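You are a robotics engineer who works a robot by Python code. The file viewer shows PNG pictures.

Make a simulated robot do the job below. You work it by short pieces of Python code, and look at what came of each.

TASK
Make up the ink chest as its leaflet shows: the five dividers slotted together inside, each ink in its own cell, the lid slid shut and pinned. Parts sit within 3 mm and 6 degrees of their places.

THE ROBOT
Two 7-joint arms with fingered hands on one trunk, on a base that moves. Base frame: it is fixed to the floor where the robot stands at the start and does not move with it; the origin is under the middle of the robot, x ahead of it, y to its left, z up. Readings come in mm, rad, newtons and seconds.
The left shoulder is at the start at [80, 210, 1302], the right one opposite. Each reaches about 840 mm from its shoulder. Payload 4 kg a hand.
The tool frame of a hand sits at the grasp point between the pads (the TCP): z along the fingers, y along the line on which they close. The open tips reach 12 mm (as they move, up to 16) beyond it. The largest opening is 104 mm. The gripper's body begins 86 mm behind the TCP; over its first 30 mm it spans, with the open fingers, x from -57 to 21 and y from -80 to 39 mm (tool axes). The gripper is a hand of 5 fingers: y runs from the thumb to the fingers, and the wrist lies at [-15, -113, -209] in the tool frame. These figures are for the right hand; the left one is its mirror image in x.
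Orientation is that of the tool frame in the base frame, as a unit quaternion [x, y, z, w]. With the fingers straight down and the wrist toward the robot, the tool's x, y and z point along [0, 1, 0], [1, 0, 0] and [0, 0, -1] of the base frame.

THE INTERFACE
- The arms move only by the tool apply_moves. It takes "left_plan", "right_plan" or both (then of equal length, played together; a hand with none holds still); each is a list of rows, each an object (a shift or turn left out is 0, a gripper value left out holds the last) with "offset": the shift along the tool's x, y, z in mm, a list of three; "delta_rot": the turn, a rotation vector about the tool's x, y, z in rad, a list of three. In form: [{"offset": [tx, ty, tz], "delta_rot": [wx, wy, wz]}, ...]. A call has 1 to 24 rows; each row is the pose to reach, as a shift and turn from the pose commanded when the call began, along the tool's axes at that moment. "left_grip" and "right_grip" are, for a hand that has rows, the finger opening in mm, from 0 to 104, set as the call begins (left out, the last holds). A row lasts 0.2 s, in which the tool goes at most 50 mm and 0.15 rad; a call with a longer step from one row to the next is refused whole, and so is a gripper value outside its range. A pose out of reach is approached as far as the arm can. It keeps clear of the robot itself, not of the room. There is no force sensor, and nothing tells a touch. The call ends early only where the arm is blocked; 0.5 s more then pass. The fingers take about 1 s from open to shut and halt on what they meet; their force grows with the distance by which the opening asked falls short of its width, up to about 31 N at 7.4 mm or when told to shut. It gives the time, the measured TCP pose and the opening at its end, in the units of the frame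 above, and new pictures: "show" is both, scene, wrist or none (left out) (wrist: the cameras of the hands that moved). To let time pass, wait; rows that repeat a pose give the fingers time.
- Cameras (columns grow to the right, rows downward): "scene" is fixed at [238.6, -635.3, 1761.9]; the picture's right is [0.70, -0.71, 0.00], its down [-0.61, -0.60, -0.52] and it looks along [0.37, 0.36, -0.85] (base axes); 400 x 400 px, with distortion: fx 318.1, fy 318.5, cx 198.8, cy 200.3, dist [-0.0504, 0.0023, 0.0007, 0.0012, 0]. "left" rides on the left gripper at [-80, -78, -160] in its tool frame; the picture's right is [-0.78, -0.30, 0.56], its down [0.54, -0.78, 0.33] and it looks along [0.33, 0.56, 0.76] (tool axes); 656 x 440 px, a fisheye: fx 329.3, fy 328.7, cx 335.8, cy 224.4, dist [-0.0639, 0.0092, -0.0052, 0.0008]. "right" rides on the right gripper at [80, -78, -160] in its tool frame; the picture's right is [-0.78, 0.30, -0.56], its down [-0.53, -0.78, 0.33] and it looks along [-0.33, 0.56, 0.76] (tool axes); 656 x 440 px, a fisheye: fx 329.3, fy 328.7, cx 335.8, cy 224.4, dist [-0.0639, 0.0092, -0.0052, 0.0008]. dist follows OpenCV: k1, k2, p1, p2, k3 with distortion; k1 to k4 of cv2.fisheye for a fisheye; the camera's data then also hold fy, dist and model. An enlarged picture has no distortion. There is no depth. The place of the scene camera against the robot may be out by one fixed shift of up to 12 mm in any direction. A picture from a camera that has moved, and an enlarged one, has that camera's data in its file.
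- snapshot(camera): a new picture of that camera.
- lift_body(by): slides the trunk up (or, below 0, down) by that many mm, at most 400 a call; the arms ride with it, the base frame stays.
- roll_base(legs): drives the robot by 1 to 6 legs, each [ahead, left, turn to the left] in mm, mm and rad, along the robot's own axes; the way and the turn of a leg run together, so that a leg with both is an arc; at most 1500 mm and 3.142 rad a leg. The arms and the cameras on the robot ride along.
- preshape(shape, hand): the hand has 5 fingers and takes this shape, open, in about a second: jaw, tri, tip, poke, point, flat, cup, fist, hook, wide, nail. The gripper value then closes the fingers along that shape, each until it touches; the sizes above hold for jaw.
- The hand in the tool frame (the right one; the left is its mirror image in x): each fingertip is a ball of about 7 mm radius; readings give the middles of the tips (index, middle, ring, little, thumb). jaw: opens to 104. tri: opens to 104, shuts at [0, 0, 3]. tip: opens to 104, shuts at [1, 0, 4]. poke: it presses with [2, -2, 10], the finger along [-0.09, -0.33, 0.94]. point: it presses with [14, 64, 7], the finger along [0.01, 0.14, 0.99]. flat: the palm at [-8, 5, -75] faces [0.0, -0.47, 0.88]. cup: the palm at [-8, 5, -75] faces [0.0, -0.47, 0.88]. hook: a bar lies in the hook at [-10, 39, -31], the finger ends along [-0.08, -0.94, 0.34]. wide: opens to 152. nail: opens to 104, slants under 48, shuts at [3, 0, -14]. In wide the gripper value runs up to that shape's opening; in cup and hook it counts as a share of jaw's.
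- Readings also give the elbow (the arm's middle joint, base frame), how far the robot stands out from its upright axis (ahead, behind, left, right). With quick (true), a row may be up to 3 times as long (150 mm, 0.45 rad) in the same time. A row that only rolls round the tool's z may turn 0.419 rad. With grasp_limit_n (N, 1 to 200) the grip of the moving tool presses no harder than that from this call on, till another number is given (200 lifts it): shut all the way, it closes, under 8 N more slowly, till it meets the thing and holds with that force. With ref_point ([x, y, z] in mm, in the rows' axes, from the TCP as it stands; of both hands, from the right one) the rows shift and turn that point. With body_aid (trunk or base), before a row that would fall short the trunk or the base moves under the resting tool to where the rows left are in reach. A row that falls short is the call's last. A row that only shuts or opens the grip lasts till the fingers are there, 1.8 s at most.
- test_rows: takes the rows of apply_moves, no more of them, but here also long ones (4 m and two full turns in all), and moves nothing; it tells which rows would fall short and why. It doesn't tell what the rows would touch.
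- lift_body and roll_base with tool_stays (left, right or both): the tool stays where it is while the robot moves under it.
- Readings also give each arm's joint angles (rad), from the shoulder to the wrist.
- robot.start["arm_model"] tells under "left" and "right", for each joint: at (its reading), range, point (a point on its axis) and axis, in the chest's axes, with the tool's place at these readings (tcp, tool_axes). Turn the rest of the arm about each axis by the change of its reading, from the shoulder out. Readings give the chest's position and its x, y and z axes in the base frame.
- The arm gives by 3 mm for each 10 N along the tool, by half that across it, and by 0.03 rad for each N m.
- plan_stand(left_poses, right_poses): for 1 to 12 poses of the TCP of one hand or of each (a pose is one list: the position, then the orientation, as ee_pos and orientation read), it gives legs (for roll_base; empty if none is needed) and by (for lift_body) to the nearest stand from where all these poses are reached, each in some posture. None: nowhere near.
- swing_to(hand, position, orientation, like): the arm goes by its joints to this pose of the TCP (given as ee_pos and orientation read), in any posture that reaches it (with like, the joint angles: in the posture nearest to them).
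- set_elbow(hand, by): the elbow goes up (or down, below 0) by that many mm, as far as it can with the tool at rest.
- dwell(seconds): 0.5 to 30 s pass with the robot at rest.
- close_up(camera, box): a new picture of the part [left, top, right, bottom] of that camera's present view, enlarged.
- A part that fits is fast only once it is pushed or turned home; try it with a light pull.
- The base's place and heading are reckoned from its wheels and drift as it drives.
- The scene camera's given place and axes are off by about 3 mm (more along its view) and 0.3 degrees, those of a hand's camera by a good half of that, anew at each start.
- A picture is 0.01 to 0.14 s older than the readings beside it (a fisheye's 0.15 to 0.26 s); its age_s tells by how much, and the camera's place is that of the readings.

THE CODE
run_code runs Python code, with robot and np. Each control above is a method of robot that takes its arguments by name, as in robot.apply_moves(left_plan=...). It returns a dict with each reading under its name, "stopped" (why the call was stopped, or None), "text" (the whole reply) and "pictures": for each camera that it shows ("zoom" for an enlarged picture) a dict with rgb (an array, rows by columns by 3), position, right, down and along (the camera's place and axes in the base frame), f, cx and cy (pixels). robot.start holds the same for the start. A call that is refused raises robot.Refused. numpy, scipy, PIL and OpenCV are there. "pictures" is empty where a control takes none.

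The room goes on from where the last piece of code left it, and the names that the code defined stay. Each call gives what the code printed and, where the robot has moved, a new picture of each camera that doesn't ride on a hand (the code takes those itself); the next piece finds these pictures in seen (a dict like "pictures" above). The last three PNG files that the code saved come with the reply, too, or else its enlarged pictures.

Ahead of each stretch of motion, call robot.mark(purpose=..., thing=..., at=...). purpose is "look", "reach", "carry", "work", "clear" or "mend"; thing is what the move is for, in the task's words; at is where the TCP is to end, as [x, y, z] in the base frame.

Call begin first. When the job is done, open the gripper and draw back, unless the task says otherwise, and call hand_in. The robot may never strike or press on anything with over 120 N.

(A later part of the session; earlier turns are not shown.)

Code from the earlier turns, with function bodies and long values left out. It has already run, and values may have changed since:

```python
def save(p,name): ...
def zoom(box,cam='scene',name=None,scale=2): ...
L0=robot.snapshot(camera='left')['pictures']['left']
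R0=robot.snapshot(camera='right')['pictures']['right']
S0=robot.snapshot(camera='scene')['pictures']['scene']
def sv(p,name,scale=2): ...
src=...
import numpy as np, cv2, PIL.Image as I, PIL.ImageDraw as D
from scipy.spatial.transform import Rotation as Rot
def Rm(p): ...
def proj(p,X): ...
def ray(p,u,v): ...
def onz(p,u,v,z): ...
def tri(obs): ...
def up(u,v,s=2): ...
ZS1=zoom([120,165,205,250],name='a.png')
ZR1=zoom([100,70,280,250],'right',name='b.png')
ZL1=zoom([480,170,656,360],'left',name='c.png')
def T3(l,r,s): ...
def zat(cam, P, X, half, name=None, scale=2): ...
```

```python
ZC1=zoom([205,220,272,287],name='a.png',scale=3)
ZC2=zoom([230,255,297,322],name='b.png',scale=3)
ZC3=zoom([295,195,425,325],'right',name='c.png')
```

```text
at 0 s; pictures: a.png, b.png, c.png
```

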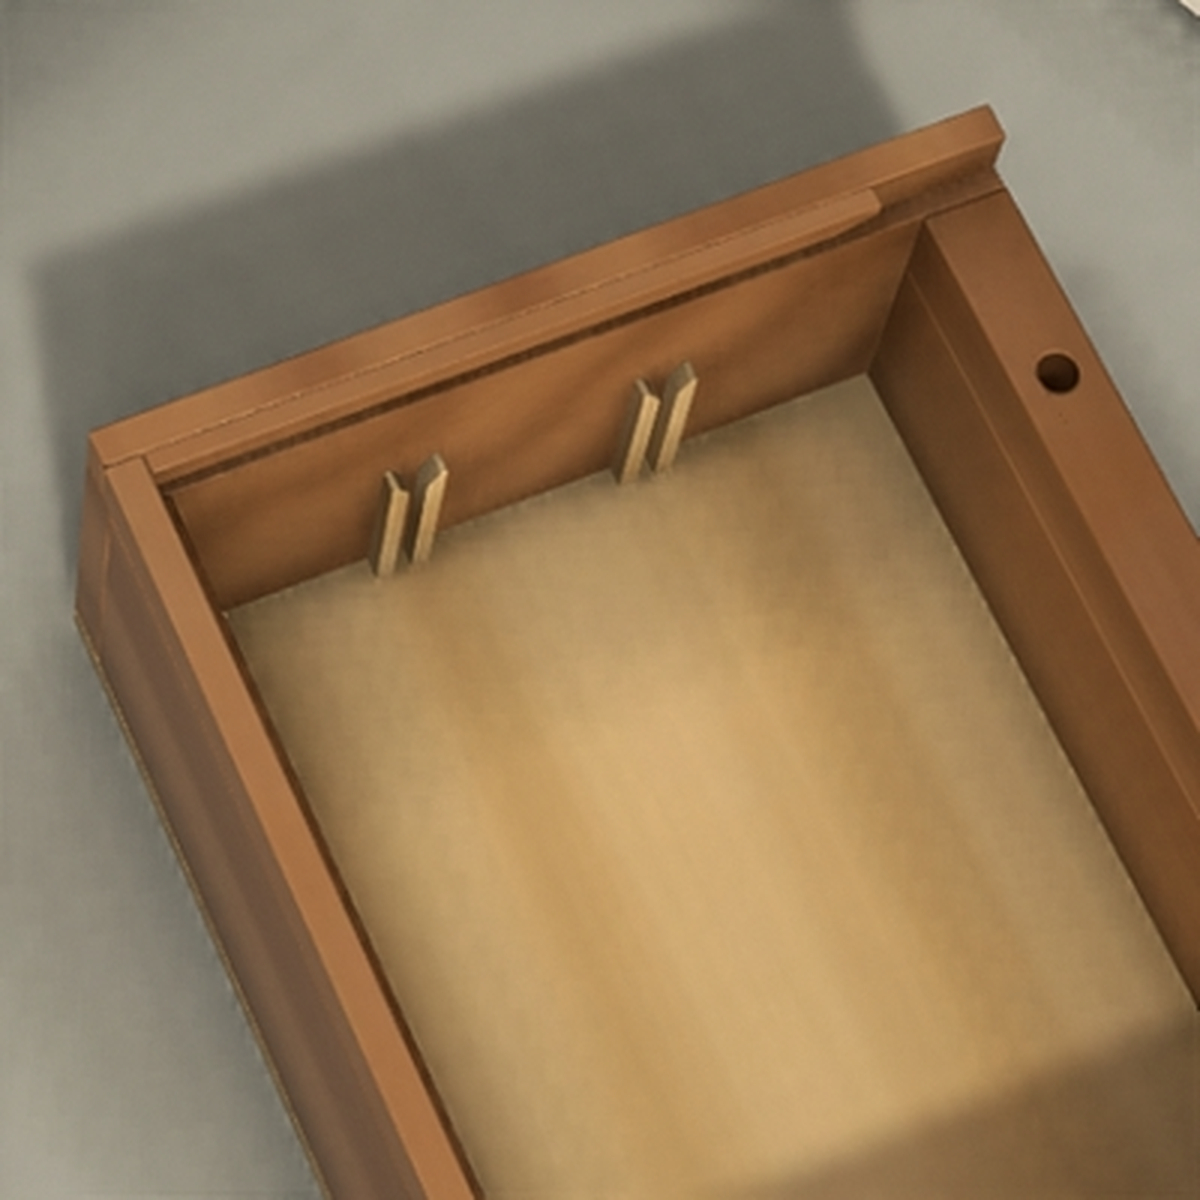

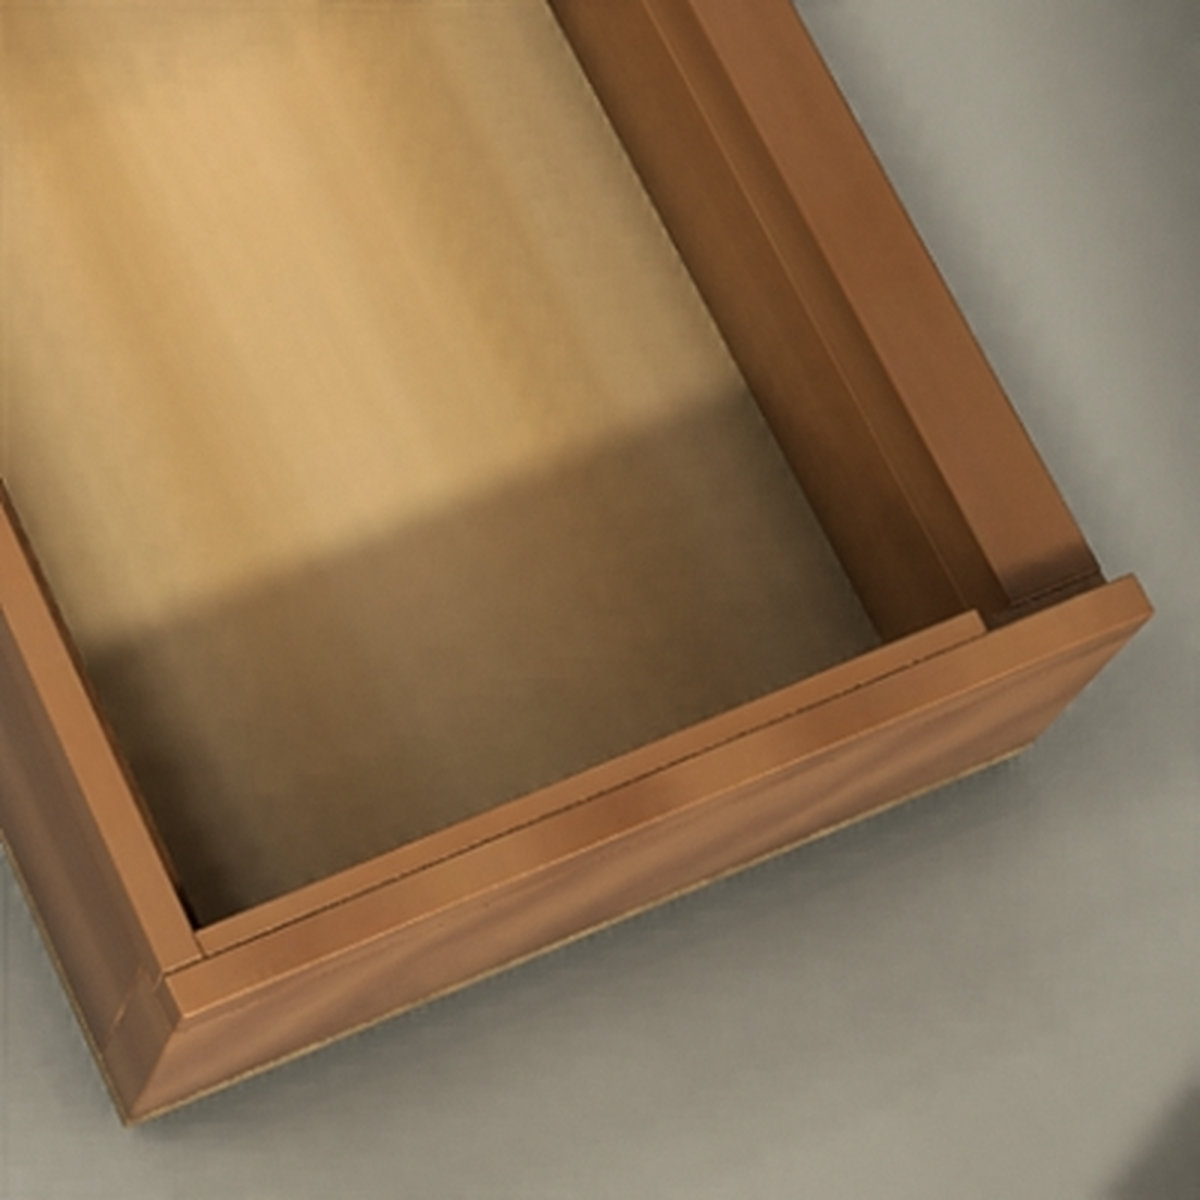

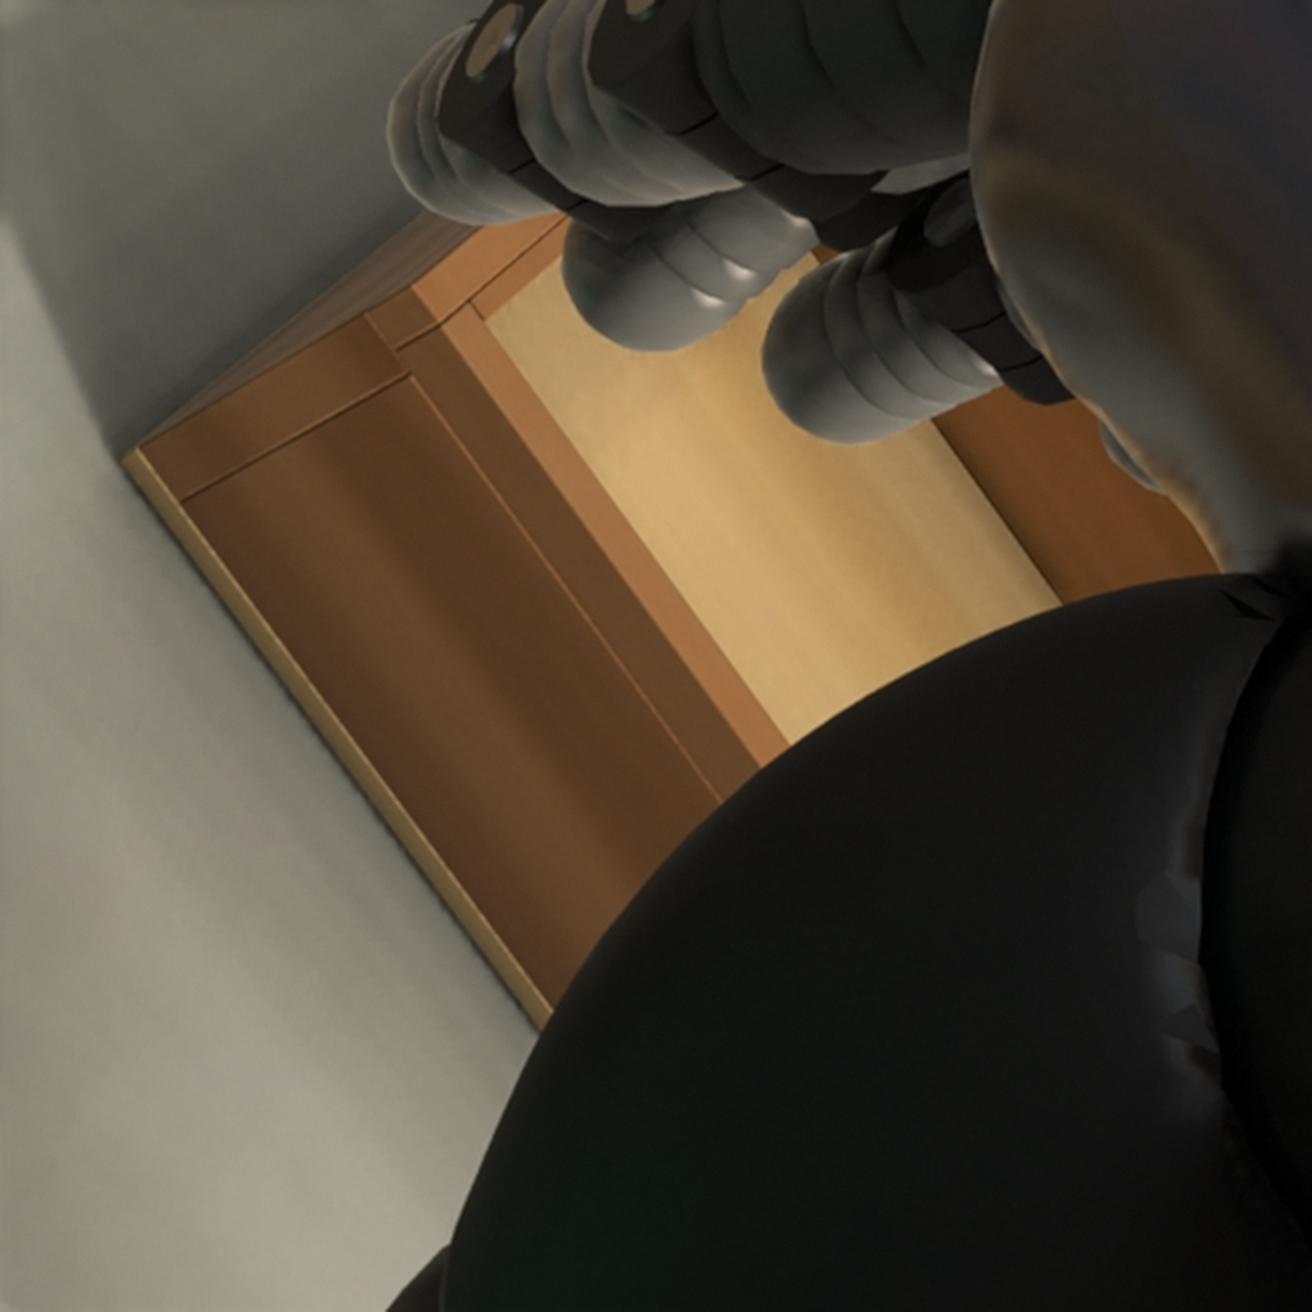

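```python
print(tri([(ZC1,*up(90,433,3)),(ZC3,*up(413,287))]))
print(tri([(ZC1,*up(76,617,3)),(ZC3,*up(123,460))]))
for zt in (885,890,895):
    A=onz(ZC1,*up(90,433,3),zt);B=onz(ZC1,*up(989,104,3),zt);C=onz(ZC2,*up(1154,610,3),zt);Dd=onz(ZC2,*up(184,1018,3),zt)
    print(zt,A,B,C,Dd,[round(np.linalg.norm(x),1) for x in (B-A,C-B,Dd-C,A-Dd)],np.degrees(np.arctan2(*(B-A)[1::-1])),np.degrees(np.arctan2(*(C-Dd)[1::-1])),np.degrees(np.arctan2(*(B-C)[1::-1])))
for z in (805,810,815):
    print(z,onz(ZC1,*up(76,617,3),z),onz(ZC2,*up(126,1127,3),z),onz(ZC2,*up(1034,749,3),z))
print('leaflet')
print(T3((1084,228),(628,234),(712,577)),T3(None,(830,12),(834,355)), onz(S0,*up(1014,815,3),812))
# dividers: scene ZS1, right ZR1
for nm,s,r in [('b3 L',(466,128),(815,346)),('b2 L',(386,190),(727,420)),('b1 L',(305,256),(631,501)),('b3 R',(729,346),(1226,656)),('b2 R',(651,418),(1170,737)),('b1 R',(569,489),(1107,827)),('l2 L',(178,283),(420,528)),('l1 L',(91,349),(286,630)),('b1 Rbot',(570,541),(1066,887))]:
    print(nm,tri([(ZS1,*up(*s)),(ZR1,*up(*r))]))
```

```text
(array([ 529.1, -395.5,  889.7]), [2.422334659841398, 2.4223346598415074])
(array([ 529. , -395.3,  807.9]), [2.4527441295643073, 2.4527441295644565])
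885 [ 532.9 -392.9  885. ] [ 686.1 -461.4  885. ] [ 599.9 -653.5  885. ] [ 446.7 -585.3  885. ] [np.float64(167.8), np.float64(210.6), np.float64(167.7), np.float64(210.9)] -24.089006804286328 -23.985188334555787 65.83655792067349
890 [ 531.2 -394.2  890. ] [ 683.6 -462.3  890. ] [ 597.9 -653.4  890. ] [ 445.5 -585.6  890. ] [np.float64(166.9), np.float64(209.4), np.float64(166.7), np.float64(209.7)] -24.089006804286313 -23.98518833455578 65.83655792067344
895 [ 529.6 -395.6  895. ] [ 681.  -463.3  895. ] [ 595.8 -653.3  895. ] [ 444.3 -585.9  895. ] [np.float64(165.9), np.float64(208.2), np.float64(165.8), np.float64(208.5)] -24.0890068042863 -23.98518833455581 65.83655792067344
805 [ 532.2 -393.4  805. ] [ 446.1 -585.2  805. ] [ 599.4 -654.5  805. ]
810 [ 530.7 -394.7  810. ] [ 445.  -585.5  810. ] [ 597.5 -654.4  810. ]
815 [ 529.1 -395.9  815. ] [ 443.9 -585.7  815. ] [ 595.6 -654.3  815. ]
leaflet
(array([ 762.3, -308.2,  816. ]), [2.5610994456601723, 5.014880070973809, 5.35563318017902]) (array([ 916.2, -307.7, 1067.1]), [2.4866587827190485, 2.486658782719277]) [ 768.6 -718.9  812. ]
b3 L (array([ 625.2, -111.4,  847.5]), [2.1441792194298683, 2.1441792194299008])
b2 L (array([ 585.6, -110.6,  846.7]), [2.37560851288941, 2.375608512889494])
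b1 L (array([ 545.5, -111. ,  847.1]), [2.0094677133878043, 2.0094677133878904])
b3 R (array([ 625.5, -248.7,  846.9]), [3.0524395972609426, 3.0524395972610994])
b2 R (array([ 585.6, -249.2,  846.6]), [2.4922863474127337, 2.492286347412651])
b1 R (array([ 545.3, -249.2,  847. ]), [2.5354802842148287, 2.535480284214805])
l2 L (array([505.5, -87. , 847. ]), [2.1278719424096777, 2.12787194240964])
l1 L (array([465.1, -87.3, 848.4]), [2.2975406036232973, 2.297540603623372])
b1 Rbot (array([ 543.1, -249.3,  811.4]), [2.3082914587956727, 2.3082914587958614])
at 0 s; pictures: none, as the robot has not moved
```

```python
ZB1=zoom([140,92,207,159],name='a.png',scale=3)
ZB2=zoom([82,135,149,202],name='b.png',scale=3)
ZB3=zoom([140,125,240,225],name='c.png',scale=3)
```

```text
at 0 s; pictures: a.png, b.png, c.png
```

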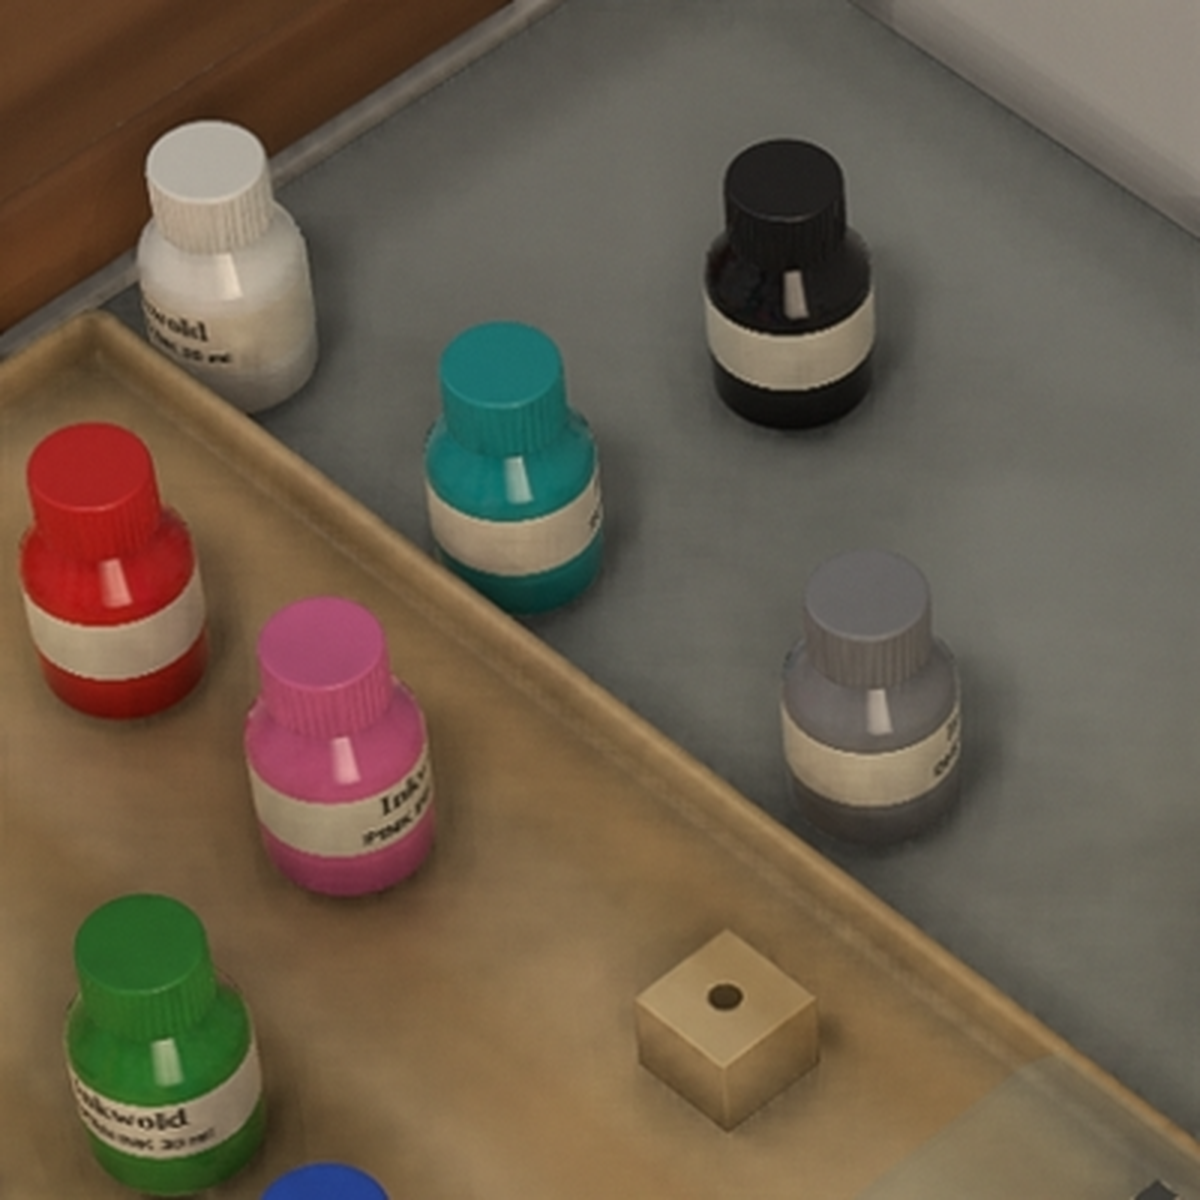

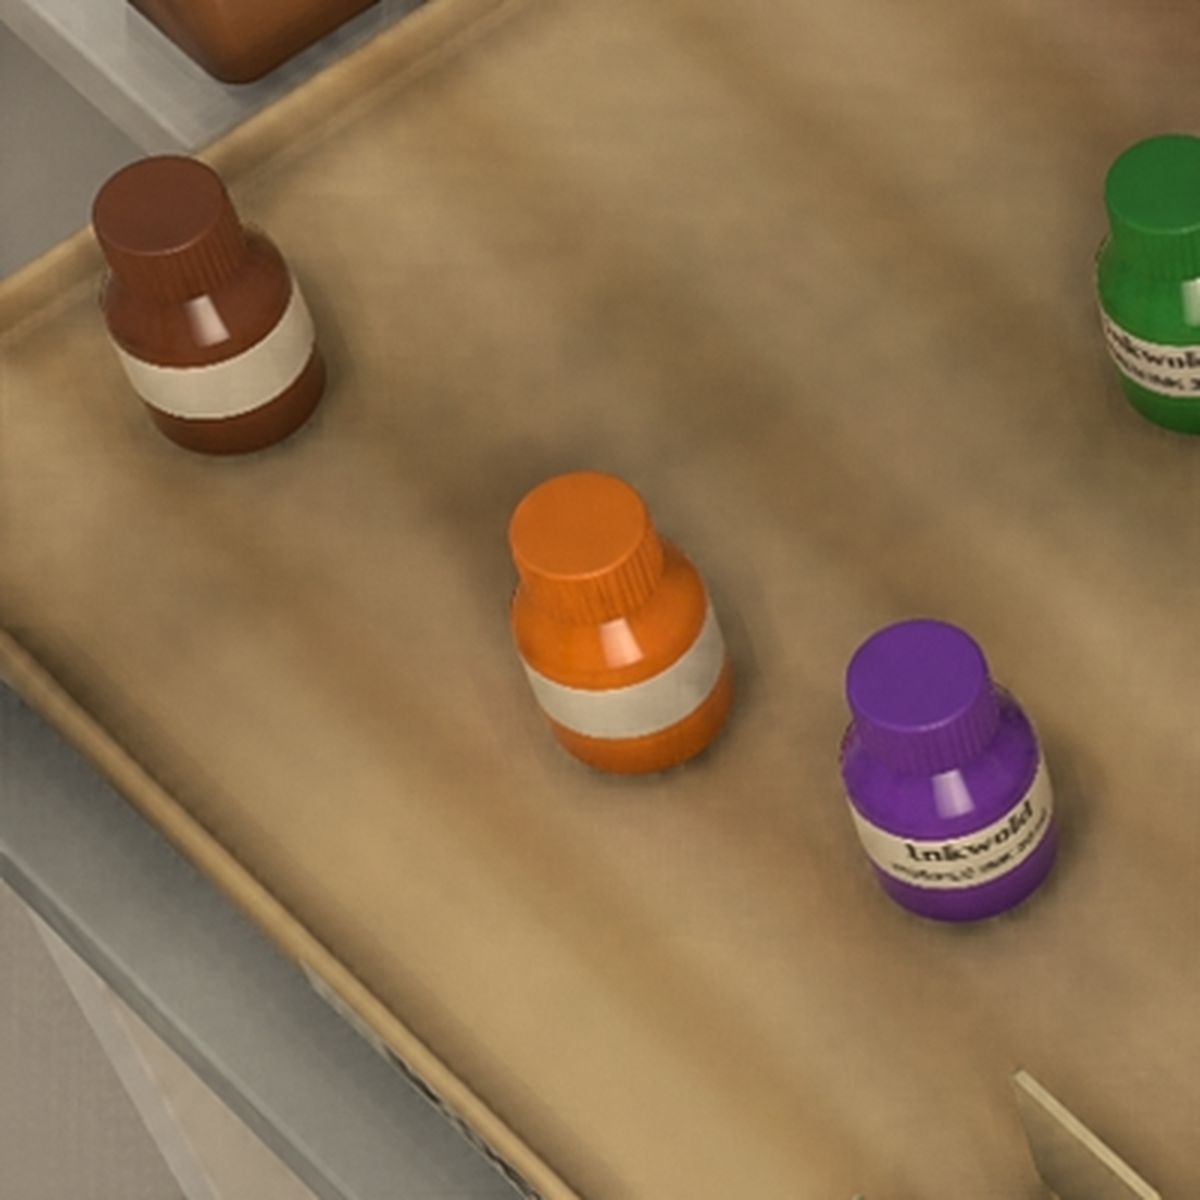

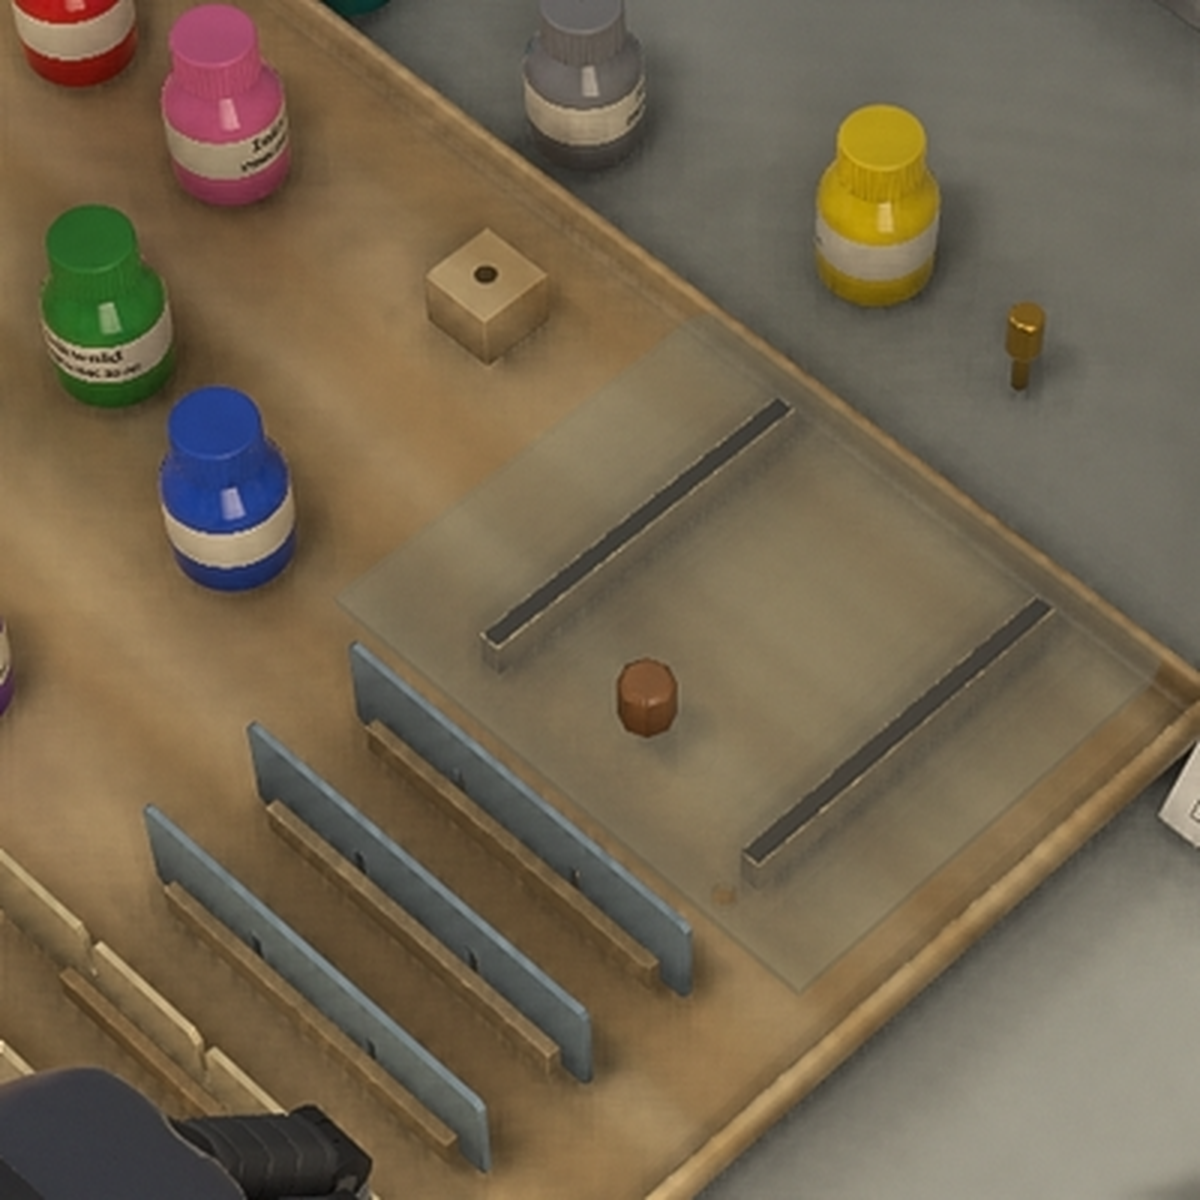

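```python
print(tri([(ZB2,*up(917,674,3)),(ZR1,*up(205,149))]),tri([(ZB3,*up(215,423,3)),(ZR1,*up(587,50))]))
print('knob',tri([(ZB3,*up(647,679,3)),(ZR1,*up(1106,420))]),'pin top',tri([(ZB3,*up(1026,314,3)),(ZR1,*up(1289,154))]),'pin bot',tri([(ZB3,*up(1019,385,3)),(ZR1,*up(1258,222))]))
capobs={'white':(ZB1,206,161,0),'black':(ZB1,784,178,0),'teal':(ZB1,502,363,0),'red':(ZB1,90,465,1),'pink':(ZB1,322,642,1),'grey':(ZB1,867,595,0),'green':(ZB1,141,942,1),'brown':(ZB2,159,205,1),'orange':(ZB2,578,525,1),'purple':(ZB2,917,674,1),'blue':(ZB3,215,423,1),'yellow':(ZB3,882,137,0)}
bot={k:onz(p,*up(u,v,3),870+4*t) for k,(p,u,v,t) in capobs.items()}
for k in bot: print(k,bot[k])
print('cap dia',np.linalg.norm(onz(ZB2,*up(846,680,3),874)-onz(ZB2,*up(988,668,3),874)),'body',np.linalg.norm(onz(ZB2,*up(843,780,3),845)-onz(ZB2,*up(1045,750,3),845)))
for q in [(337,599),(800,993),(700,314),(1160,680),(724,893)]: print('lid',onz(ZB3,*up(*q,3),826))
src2='''
def Rz(a): return Rot.from_euler('z',a,degrees=True)
R0d=Rot.from_matrix(np.array([[0,1,0],[1,0,0],[0,0,-1.]]).T)
def ori(yaw,pitch=0,roll=0):
    # yaw about base z; pitch about tool x; roll about tool y (deg)
    return Rz(yaw)*R0d*Rot.from_euler('x',pitch,degrees=True)*Rot.from_euler('y',roll,degrees=True)
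def pose(p,R): return [float(x) for x in p]+[float(x) for x in R.as_quat()]
'''
open('h.py','a').write(src2); exec(src2)
P=[pose([465,-180,842],ori(0)),pose([625,-180,842],ori(0)),pose([565,-524,845],ori(-24)),pose([565,-524,845],ori(66))]
print(robot.plan_stand(right_poses=P))
P2=P+[pose(bot[k]-[0,0,10],ori(20)) for k in ('black','white','brown','yellow')]
print(robot.plan_stand(right_poses=P2))
```

```text
(array([547.3, -11. , 864.2]), [1.9544898126806667, 1.9544898126806625]) (array([643.1, -33.2, 866.8]), [1.828983752433672, 1.8289837524335846])
knob (array([ 678.6, -178.8,  842.9]), [1.8931643046222881, 1.8931643046223097]) pin top (array([ 863.2, -163. ,  837.6]), [2.1146352967331374, 2.1146352967331334]) pin bot (array([ 861.2, -164.6,  806. ]), [1.8770589476813109, 1.877058947681438])
white [827.9 216.1 870. ]
black [917.  117.4 870. ]
teal [831.3 119.5 870. ]
red [743.8 157.4 874. ]
pink [744.3  81.5 874. ]
grey [838.7  10.7 870. ]
green [661.9  45.  874. ]
brown [510.9 190.  874. ]
orange [520.4  61.3 874. ]
purple [544.3 -15.4 874. ]
blue [640.4 -35.9 874. ]
yellow [864.3 -97.2 870. ]
cap dia 27.670661324450197 body 40.36261917434052
lid [643.  -80.6 826. ]
lid [ 641.8 -276.   826. ]
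lid [799.7 -80.7 826. ]
lid [ 795.3 -278.1  826. ]
lid [ 650.5 -237.3  826. ]
{'stopped': None, 'text': 'legs: [[150.0, -150.0, 0.0]]\nby: 0.0', 'legs': [[150.0, -150.0, 0.0]], 'by': 0.0, 'pictures': {}}
{'stopped': None, 'text': 'legs: [[225.0, -75.0, 0.0], [0.0, 0.0, 1.047]]\nby: -100.0', 'legs': [[225.0, -75.0, 0.0], [0.0, 0.0, 1.047]], 'by': -100.0, 'pictures': {}}
at 0 s; pictures: scene
```

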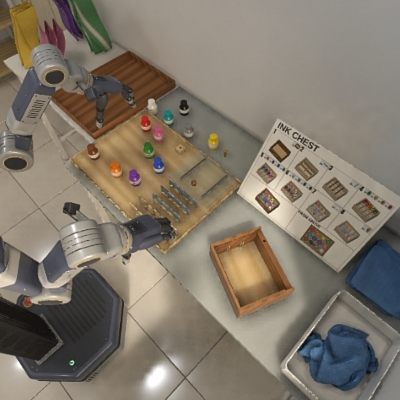

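```python
src3='''
AM=robot.start['arm_model']
def mkarm(h):
    m=AM[h]; return dict(at=np.array(m['at']),rng=np.array(m['range']),pt=np.array(m['point']),ax=np.array(m['axis'])/np.linalg.norm(m['axis'],axis=1)[:,None],tcp=np.array(m['tcp']),R=np.array(m['tool_axes']).T)
ARM={h:mkarm(h) for h in ('left','right')}
def rod(a,t):
    K=np.array([[0,-a[2],a[1]],[a[2],0,-a[0]],[-a[1],a[0],0]]); return np.eye(3)+np.sin(t)*K+(1-np.cos(t))*K@K
def fk(h,q):
    A=ARM[h]; R=np.eye(3); t=np.zeros(3); pts=[];axs=[]
    for i in range(7):
        pts.append(R@A['pt'][i]+t); axs.append(R@A['ax'][i])
        Ri=rod(A['ax'][i],q[i]-A['at'][i]); t=t+R@(A['pt'][i]-Ri@A['pt'][i]); R=R@Ri
    return R@A['tcp']+t,R@A['R'],np.array(pts),np.array(axs)
def ik(h,p,R,q0,it=60,mar=0.03):
    A=ARM[h]; q=np.array(q0,float); lo=A['rng'][:,0]+mar; hi=A['rng'][:,1]-mar; mid=(lo+hi)/2; half=(hi-lo)/2
    for k in range(it):
        x,Rc,pts,axs=fk(h,q); e=np.r_[(p-x)/300,Rot.from_matrix(R@Rc.T).as_rotvec()]
        J=np.r_[np.cross(axs,x-pts).T/300,axs.T]
        s=(q-mid)/half
        w=1/(1+np.where(np.abs(s)>0.999,1e3,0))
        Jw=J*w; Jp=(w[:,None]*Jw.T)@np.linalg.inv(Jw@Jw.T+1e-4*np.eye(6))
        dq=Jp@e
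        if k<it-10: dq=dq+(np.eye(7)-Jp@J)@(-0.3*s**5)
        n=np.abs(dq).max()
        if n>0.4: dq*=0.4/n
        q=np.clip(q+dq,lo,hi)
    x,Rc,pts,axs=fk(h,q); err=np.linalg.norm(p-x)+300*np.linalg.norm(Rot.from_matrix(R@Rc.T).as_rotvec())
    return q,err,float(np.min(np.minimum(q-A['rng'][:,0],A['rng'][:,1]-q)))
def tochest(p,R,st):
    # st: base x,y,heading deg,chest z
    Rb=Rz(st[2]).as_matrix(); return Rb.T@(np.asarray(p,float)-np.array([st[0],st[1],st[3]])),Rb.T@R.as_matrix()
'''
open('h.py','a').write(src3); exec(src3)
q0=ARM['right']['at']
import time
t=time.time()
for st in [(2,0,0,1301),(2,0,0,1200),(100,-100,0,1250),(150,-150,0,1301),(150,0,0,1250)]:
    print(st)
    for nm,p,yaw in [('l1',[465,-180,842],0),('b3',[625,-180,842],0),('chest',[565,-524,845],-24),('chest66',[565,-524,845],66),('chest-114',[565,-524,845],-114),('chest66hi',[565,-524,930],66),('chest21',[565,-524,855],21),('chest-69',[565,-524,855],-69)]:
        q,e,m=ik('right',*tochest(p,ori(yaw),st),q0)
        print('  ',nm,np.round(q,2).tolist(),round(e,1),round(m,2))
print(time.time()-t)
```

```text
(2, 0, 0, 1301)
   l1 [-0.8, -0.02, 0.74, 1.68, -0.03, -1.02, 0.08] 0.0 0.88
   b3 [-0.51, 0.65, 0.91, 1.04, -0.31, -0.87, -0.33] 0.0 1.01
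   chest [0.26, 0.8, 0.96, 0.84, -0.25, -0.87, -0.67] 0.0 0.8
   chest66 [0.75, 1.15, 0.11, 0.06, 0.5, -1.37, -2.06] 78.0 0.03
   chest-114 [0.35, 1.13, 0.83, 0.06, -1.5, -1.25, 1.83] 13.3 0.03
   chest66hi [0.75, 1.28, -0.07, 0.06, 0.67, -1.51, -1.98] 48.4 0.03
   chest21 [0.64, 1.02, 0.76, 0.34, 0.02, -1.15, -1.49] 0.0 0.31
   chest-69 [0.09, 0.86, 1.01, 0.8, -1.07, -0.85, 0.62] 0.0 0.76
(2, 0, 0, 1200)
   l1 [-0.43, 0.12, 0.41, 1.92, -0.05, -1.38, 0.0] 0.0 0.62
   b3 [-0.54, 0.75, 0.88, 1.28, -0.37, -1.16, -0.34] 0.0 0.84
   chest [0.29, 0.81, 0.7, 1.09, -0.19, -1.18, -0.52] 0.0 0.83
   chest66 [0.76, 1.31, -0.22, 0.06, 0.82, -1.54, -1.96] 44.1 0.03
   chest-114 [0.2, 1.17, 0.92, 0.44, -1.48, -1.41, 1.54] 0.0 0.41
   chest66hi [0.77, 1.44, -0.58, 0.06, 1.19, -1.66, -1.87] 28.8 0.03
   chest21 [0.62, 1.0, 0.42, 0.69, 0.26, -1.44, -1.27] 0.0 0.57
   chest-69 [0.0, 0.97, 1.02, 1.04, -1.04, -1.06, 0.42] 0.0 0.95
(100, -100, 0, 1250)
   l1 [-0.75, -0.2, 0.14, 2.01, -0.34, -1.28, 0.62] 0.0 0.56
   b3 [-0.9, 0.37, 0.75, 1.53, -0.34, -1.16, 0.14] 0.0 0.85
   chest [-0.24, 0.38, 1.06, 1.61, -0.06, -1.21, -0.47] 0.0 0.79
   chest66 [1.11, 0.84, -0.86, 0.92, 1.24, -1.59, -1.62] 0.0 0.42
   chest-114 [-0.39, 0.9, 1.33, 1.18, -1.5, -1.33, 1.36] 0.0 0.67
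   chest66hi [1.26, 1.1, -1.21, 1.08, 1.63, -1.54, -1.42] 0.0 0.47
   chest21 [0.54, 0.45, 0.3, 1.39, 0.46, -1.56, -1.14] 0.0 0.45
   chest-69 [-0.52, 0.58, 1.24, 1.56, -0.84, -1.16, 0.48] 0.0 0.85
(150, -150, 0, 1301)
   l1 [-0.63, -0.26, -0.23, 1.87, -0.56, -1.21, 0.93] 0.0 0.7
   b3 [-0.9, 0.19, 0.44, 1.49, -0.38, -1.09, 0.52] 0.0 0.92
   chest [-0.61, -0.09, 1.06, 1.72, 0.1, -1.03, -0.03] 0.0 0.85
   chest66 [0.96, 0.46, -0.35, 1.16, 0.79, -1.72, -1.72] 0.0 0.28
   chest-114 [-0.67, 0.71, 1.45, 1.32, -1.35, -1.35, 1.45] 0.0 0.66
   chest66hi [1.43, 0.84, -1.24, 1.36, 1.42, -1.54, -1.37] 0.0 0.44
   chest21 [0.26, 0.19, 0.58, 1.55, 0.5, -1.46, -1.19] 0.0 0.54
   chest-69 [-0.68, 0.09, 0.97, 1.66, -0.59, -1.32, 0.94] 0.0 0.69
(150, 0, 0, 1250)
   l1 [-0.23, -0.54, 0.07, 2.2, -0.08, -1.03, 0.2] 0.0 0.36
   b3 [-0.82, 0.1, 0.83, 1.78, -0.06, -1.2, -0.02] 0.0 0.79
   chest [0.33, 0.41, 0.76, 1.49, 0.12, -1.29, -0.71] 0.0 0.72
   chest66 [1.21, 1.0, -0.9, 0.62, 1.34, -1.65, -1.9] 0.0 0.36
   chest-114 [-0.15, 0.83, 1.27, 1.23, -1.36, -1.23, 1.12] 0.0 0.77
   chest66hi [1.34, 1.2, -1.23, 0.81, 1.71, -1.65, -1.72] 0.0 0.36
   chest21 [0.9, 0.59, 0.18, 1.17, 0.54, -1.63, -1.35] 0.0 0.38
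   chest-69 [-0.18, 0.57, 1.2, 1.55, -0.63, -1.11, 0.15] 0.0 0.9
1.730909824371338
at 0 s; pictures: none, as the robot has not moved
```

```python
bot={k:onz(p,*up(u,v,3),861.5+4*t) for k,(p,u,v,t) in capobs.items()}
def marg(p,R,st,seeds=None):
    best=(-1,None)
    for s in (seeds or [q0]):
        q,e,m=ik('right',*tochest(p,R,st),s,it=45)
        v=m if e<1 else -e/100
        if best[1] is None or v>best[0]: best=(v,q)
    return best
import itertools
res=[]
for x,y,hd,z in itertools.product((170,210,250),(-40,10,60),(0,20),(1240,1300)):
    st=(x,y,hd,z); sh=np.array([x,y,0])+Rz(hd).apply([77,-209,0])
    ms={}
    for nm,p,yaw in [('l1',[465,-180,842],0),('l1hi',[465,-180,930],0),('c66',[565,-524,845],66),('c66h',[565,-524,930],66),('c-114',[565,-524,845],-114)]:
        ms[nm]=marg(p,ori(yaw),st)[0]
    for k in ('black','white'):
        d=bot[k]-sh; ms[k]=marg(bot[k]-[0,0,5],ori(np.degrees(np.arctan2(d[1],d[0]))),st)[0]
    res.append((min(ms.values()),st,{k:round(v,2) for k,v in ms.items()}))
res.sort(key=lambda r:-r[0])
for r in res[:14]: print(r)
print('column front',[onz(ZL1,*up(752,985),z) for z in (200,300)],[onz(ZL1,*up(985,985),z) for z in (200,300)])
print('base front',[onz(ZL1,*up(540,597),z) for z in (200,300)],[onz(ZL1,*up(700,575),z) for z in (200,300)])
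print('table edge',onz(ZL1,*up(200,635),808),onz(ZL1,*up(1311,312),808),onz(S0,*up(850,1165,3),808),onz(S0,*up(540,262,3),808))
print('bags',onz(S0,*up(85,200,3),808),onz(S0,*up(300,160,3),808))
```

```text
(0.1287285287168629, (250, 60, 0, 1300), {'l1': 0.24, 'l1hi': 0.13, 'c66': 0.31, 'c66h': 0.27, 'c-114': 0.91, 'black': 0.19, 'white': 0.51})
(0.03000036634497638, (250, 60, 20, 1300), {'l1': 0.26, 'l1hi': 0.19, 'c66': 0.12, 'c66h': 0.03, 'c-114': 0.94, 'black': 0.87, 'white': 1.02})
(0.030000341927756802, (210, 10, 20, 1300), {'l1': 0.14, 'l1hi': 0.08, 'c66': 0.17, 'c66h': 0.03, 'c-114': 0.84, 'black': 0.44, 'white': 0.63})
(np.float64(-0.03952012171928332), (170, 60, 20, 1240), {'l1': 0.27, 'l1hi': np.float64(-0.04), 'c66': 0.06, 'c66h': 0.15, 'c-114': 0.9, 'black': 0.5, 'white': 0.79})
(np.float64(-0.08192154843811657), (210, 60, 20, 1300), {'l1': 0.29, 'l1hi': 0.17, 'c66': np.float64(-0.08), 'c66h': 0.12, 'c-114': 0.97, 'black': 0.62, 'white': 0.84})
(np.float64(-0.10046827260706881), (210, 60, 20, 1240), {'l1': 0.26, 'l1hi': np.float64(-0.1), 'c66': 0.16, 'c66h': 0.03, 'c-114': 0.87, 'black': 0.8, 'white': 0.96})
(np.float64(-0.10234213916049423), (170, 10, 20, 1300), {'l1': 0.24, 'l1hi': 0.13, 'c66': 0.27, 'c66h': 0.12, 'c-114': 0.88, 'black': np.float64(-0.1), 'white': 0.33})
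(np.float64(-0.14651445745953276), (210, 60, 0, 1240), {'l1': 0.25, 'l1hi': np.float64(-0.15), 'c66': 0.27, 'c66h': 0.25, 'c-114': 0.83, 'black': np.float64(-0.08), 'white': 0.42})
(np.float64(-0.1487143310149629), (210, -40, 20, 1300), {'l1': 0.09, 'l1hi': np.float64(-0.04), 'c66': 0.06, 'c66h': np.float64(-0.15), 'c-114': 0.67, 'black': 0.11, 'white': 0.32})
(np.float64(-0.16553965781464874), (250, 10, 0, 1300), {'l1': 0.17, 'l1hi': 0.07, 'c66': 0.27, 'c66h': 0.24, 'c-114': 0.79, 'black': np.float64(-0.17), 'white': 0.12})
(np.float64(-0.2247777466527667), (170, 60, 20, 1300), {'l1': 0.36, 'l1hi': 0.19, 'c66': np.float64(-0.22), 'c66h': 0.22, 'c-114': 0.96, 'black': 0.24, 'white': 0.61})
(np.float64(-0.23473614578410826), (250, 60, 20, 1240), {'l1': 0.24, 'l1hi': np.float64(-0.02), 'c66': 0.07, 'c66h': np.float64(-0.23), 'c-114': 0.85, 'black': 0.96, 'white': 0.89})
(np.float64(-0.26316165039967987), (250, 10, 20, 1300), {'l1': 0.1, 'l1hi': 0.06, 'c66': 0.07, 'c66h': np.float64(-0.26), 'c-114': 0.8, 'black': 0.73, 'white': 0.84})
(np.float64(-0.28551039507759274), (250, -40, 0, 1240), {'l1': 0.22, 'l1hi': np.float64(-0.29), 'c66': 0.2, 'c66h': 0.11, 'c-114': 0.68, 'black': np.float64(-0.21), 'white': np.float64(-0.09)})
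column front [array([-80.2,  89.1, 200. ]), array([-29.3,  73.1, 300. ])] [array([ -82.8, -102.2,  200. ]), array([ -31.7, -100.6,  300. ])]
base front [array([256.8,  83.8, 200. ]), array([276.6,  68.3, 300. ])] [array([ 238.9, -106.4,  200. ]), array([ 260.4, -104.4,  300. ])]
table edge [406.7 242.1 808. ] [ 403.6 -358.8  808. ] [ 396.3 -789.2  808. ] [1018.2  252.3  808. ]
bags [612.7 903.6 808. ] [918.7 729.1 808. ]
at 0 s; pictures: none, as the robot has not moved
```

```python
src4='''
from scipy.spatial.transform import Slerp
def meas(r,h): return np.array(r[h+'_ee_pos'],float),Rot.from_quat(r[h+'_orientation'])
def path(p0,R0_,wps,vmax=42.,acc=16.,blend=30.,wmax=0.135,vend=None):
    # wps: list of (pos,Rot); returns list of (pos,Rot) rows on a rounded path
    P=[np.array(p0,float)]+[np.array(w[0],float) for w in wps]; Rs=[R0_]+[w[1] for w in wps]
    n=len(P)-1; L=[np.linalg.norm(P[i+1]-P[i]) for i in range(n)]
    bl=blend if isinstance(blend,(list,tuple)) else [blend]*n
    ts=np.linspace(0,n,200*n+1); sl=Slerp(np.arange(n+1),Rot.concatenate(Rs))
    X=np.array([np.interp(ts,np.arange(n+1),[p[k] for p in P]) for k in range(3)]).T
    for i in range(1,n):
        a=min(bl[i-1]/max(L[i-1],1e-6),0.5 if i>1 else 0.8); b=min(bl[i-1]/max(L[i],1e-6),0.5 if i<n-1 else 0.8)
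        A=P[i]+(P[i-1]-P[i])*a; B=P[i]+(P[i+1]-P[i])*b; m=(ts>i-a)&(ts<i+b)
        s=np.where(ts[m]<i,0.5*(ts[m]-i+a)/max(a,1e-9),0.5+0.5*(ts[m]-i)/max(b,1e-9))[:,None]
        X[m]=(1-s)**2*A+2*s*(1-s)*P[i]+s*s*B
    RR=sl(ts); dr=np.r_[0,(RR[:-1].inv()*RR[1:]).magnitude()]; dx=np.r_[0,np.linalg.norm(np.diff(X,axis=0),axis=1)]
    S=np.cumsum(np.maximum(dx,dr*vmax/wmax)+1e-9); tot=S[-1]
    for N in range(1,200):
        k=np.arange(N); v=np.minimum(vmax,np.minimum(acc*(k+0.8),(vend or acc*0.6)+acc*(N-1-k)))
        if v.sum()>=tot: break
    s=np.cumsum(v)/v.sum()*tot; tt=np.clip(np.interp(s,S,ts),0,n); tt[-1]=n
    return [(np.array([np.interp(t,ts,X[:,k]) for k in range(3)]),sl(t)) for t in tt]
def torows(h,rows):
    p0,R_=CMD[h]
    return [{'offset':[float(x) for x in R_.inv().apply(p-p0)],'delta_rot':[float(x) for x in (R_.inv()*R).as_rotvec()]} for p,R in rows]
def report(r,h='right'):
    p,R=meas(r,h); e=(R*CMD[h][1].inv()).as_rotvec()
    print('t %.1f'%r['time'],h,'pos',p,'err',p-CMD[h][0],'rot err(mrad)',e*1000,'gap',r[h+'_finger_gap'],'stopped',r['stopped'])
def play(rows,h='right',grip=None,quiet=False,**kw):
    global LAST
    for i in range(0,len(rows),24):
        part=rows[i:i+24]; a={h+'_plan':torows(h,part)}
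        if grip is not None: a[h+'_grip']=float(grip)
        r=robot.apply_moves(**a,**kw); LAST=r; CMD[h]=(part[-1][0].copy(),part[-1][1])
        if r['stopped']: print(r['text']); break
    if not quiet: report(r,h)
    return r
def go(wps,h='right',grip=None,hold=0,kw={},**k):
    rows=path(*CMD[h],wps,**k); rows+=[rows[-1]]*hold
    return play(rows,h,grip,**kw)
def test(wps,h='right',**k):
    rows=path(*CMD[h],wps,**k); step=max(1,int(np.ceil(len(rows)/24))); rows=rows[::-1][::step][::-1]
    return robot.test_rows(**{h+'_plan':torows(h,rows)})['text']
def grip(g,h='right',**kw): return play([CMD[h]],h,g,**kw)
def snap(c): return robot.snapshot(camera=c)['pictures'][c]
'''
open('h.py','a').write(src4); exec(src4)
CMD={h:meas(robot.start,h) for h in ('left','right')}
print(CMD['right'][0],(CMD['right'][1]*R0d.inv()).as_rotvec()*1000)
# long divider ends from the right camera at its top height
for nm,a,b in [('l1',(286,630),(1044,1087)),('l2',(420,528),(1115,977)),('b1',(631,501),(1107,827)),('b2',(727,420),(1170,737)),('b3',(815,346),(1226,656))]:
    A=onz(ZR1,*up(*a),847);B=onz(ZR1,*up(*b),847);print(nm,A,B,(A+B)/2,np.linalg.norm(A-B))
for q in [(492,757),(696,882),(883,993)]: print(onz(ZR1,*up(*q),847))
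print(test([([465,-180,905],ori(0))]))
```

```text
[ 364.7 -332.8 1055.1] [0.  0.  1.4]
l1 [464.1 -88.8 847. ] [ 463.6 -274.2  847. ] [ 463.9 -181.5  847. ] 185.41039598536906
l2 [504.  -89.1 847. ] [ 502.8 -274.4  847. ] [ 503.4 -181.7  847. ] 185.29502236441087
b1 [ 543.9 -112.8  847. ] [ 542.8 -250.6  847. ] [ 543.4 -181.7  847. ] 137.78317477319084
b2 [ 583.4 -113.1  847. ] [ 582.7 -250.7  847. ] [ 583.1 -181.9  847. ] 137.69125959134638
b3 [ 623.9 -113.3  847. ] [ 622.2 -250.7  847. ] [ 623.1 -182.   847. ] 137.3869746777098
[ 463.4 -133.5  847. ]
[ 462.8 -181.8  847. ]
[ 463.  -229.6  847. ]
every row is in reach
right fingertips at the last pose, as now bent (base frame): [[522.0, -173.0, 902.0], [523.0, -190.0, 901.0], [523.0, -207.0, 905.0], [521.0, -222.0, 924.0], [405.0, -179.0, 903.0]]
at 0 s; pictures: scene
```

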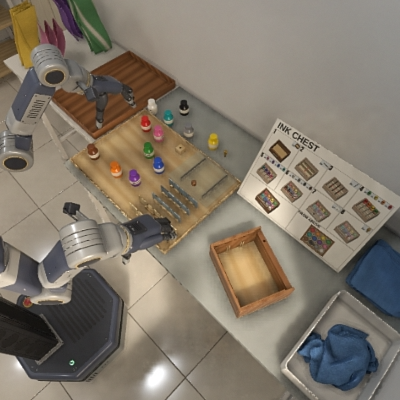

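```python
robot.mark(purpose='reach',thing='first long divider',at=[464,-157,842])
r=robot.preshape(shape='tri',hand='right'); print(r['right_fingertips'],r['right_finger_gap'])
r=go([([464,-157,950],ori(0)),([464,-157,880],ori(0))],grip=18,blend=50)
print(r['text'])
R1=snap('right'); L1=snap('left'); S1=snap('scene'); st1=r
sv(R1,'a.png'); sv(L1,'b.png')
ZS2=zat('scene',S1,[470,-165,915],105,'c.png',3)
```

```text
[[9.5, 58.0, 3.0], [-8.4, 58.0, 3.5], [-24.6, -8.0, -50.6], [-35.9, -8.9, -56.2], [-0.6, -59.2, 2.1]] 102.1
t 4.1 right pos [ 464.2 -156.3  880.5] err [0.2 0.7 0.5] rot err(mrad) [2.8 0.  1.4] gap 17.7 stopped None
time: 4.1
left_ee_pos: [549.4, -4.7, 1126.9]
left_orientation: [0.707, 0.707, 0.0, -0.002]
left_finger_gap: 103.7
left_shape: jaw
left_fingertips: [[-6.8, 58.6, 3.1], [11.3, 58.7, 3.8], [28.0, 60.4, -0.4], [43.0, 56.5, -18.9], [-0.1, -59.4, 2.1]]
left_joint angles: [-0.459, 0.899, -0.077, 1.52, -0.257, -1.836, 0.382]
left_elbow: [277.6, 111.3, 1100.0]
right_ee_pos: [464.2, -156.3, 880.5]
right_orientation: [0.707, 0.708, 0.001, -0.001]
right_finger_gap: 17.7
right_shape: tri
right_fingertips: [[7.8, 15.6, 3.8], [-7.7, 15.5, 3.7], [-25.2, -7.0, -54.7], [-35.8, -7.8, -61.8], [0.4, -17.3, 2.9]]
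right_joint angles: [-0.063, 0.012, -0.08, 1.792, -0.093, -1.166, 0.154]
right_elbow: [64.2, -212.5, 1002.3]
right joints allow a turn about the tool's z of: [3.142, -3.665]
trunk travel left (down, up): [-677.0, 163.0]
robot x, y, heading: [2.2, 0.7, -0.006]
stands out: [626.0, 270.0, 296.0, 279.0]
chest position: [2.3, 0.6, 1301.2]
chest axes: [[1.0, 0.0, -0.0022], [0.0, 1.0, 0.0005], [0.0022, -0.0005, 1.0]]
at 4 s; pictures: scene, a.png, b.png, c.png
```

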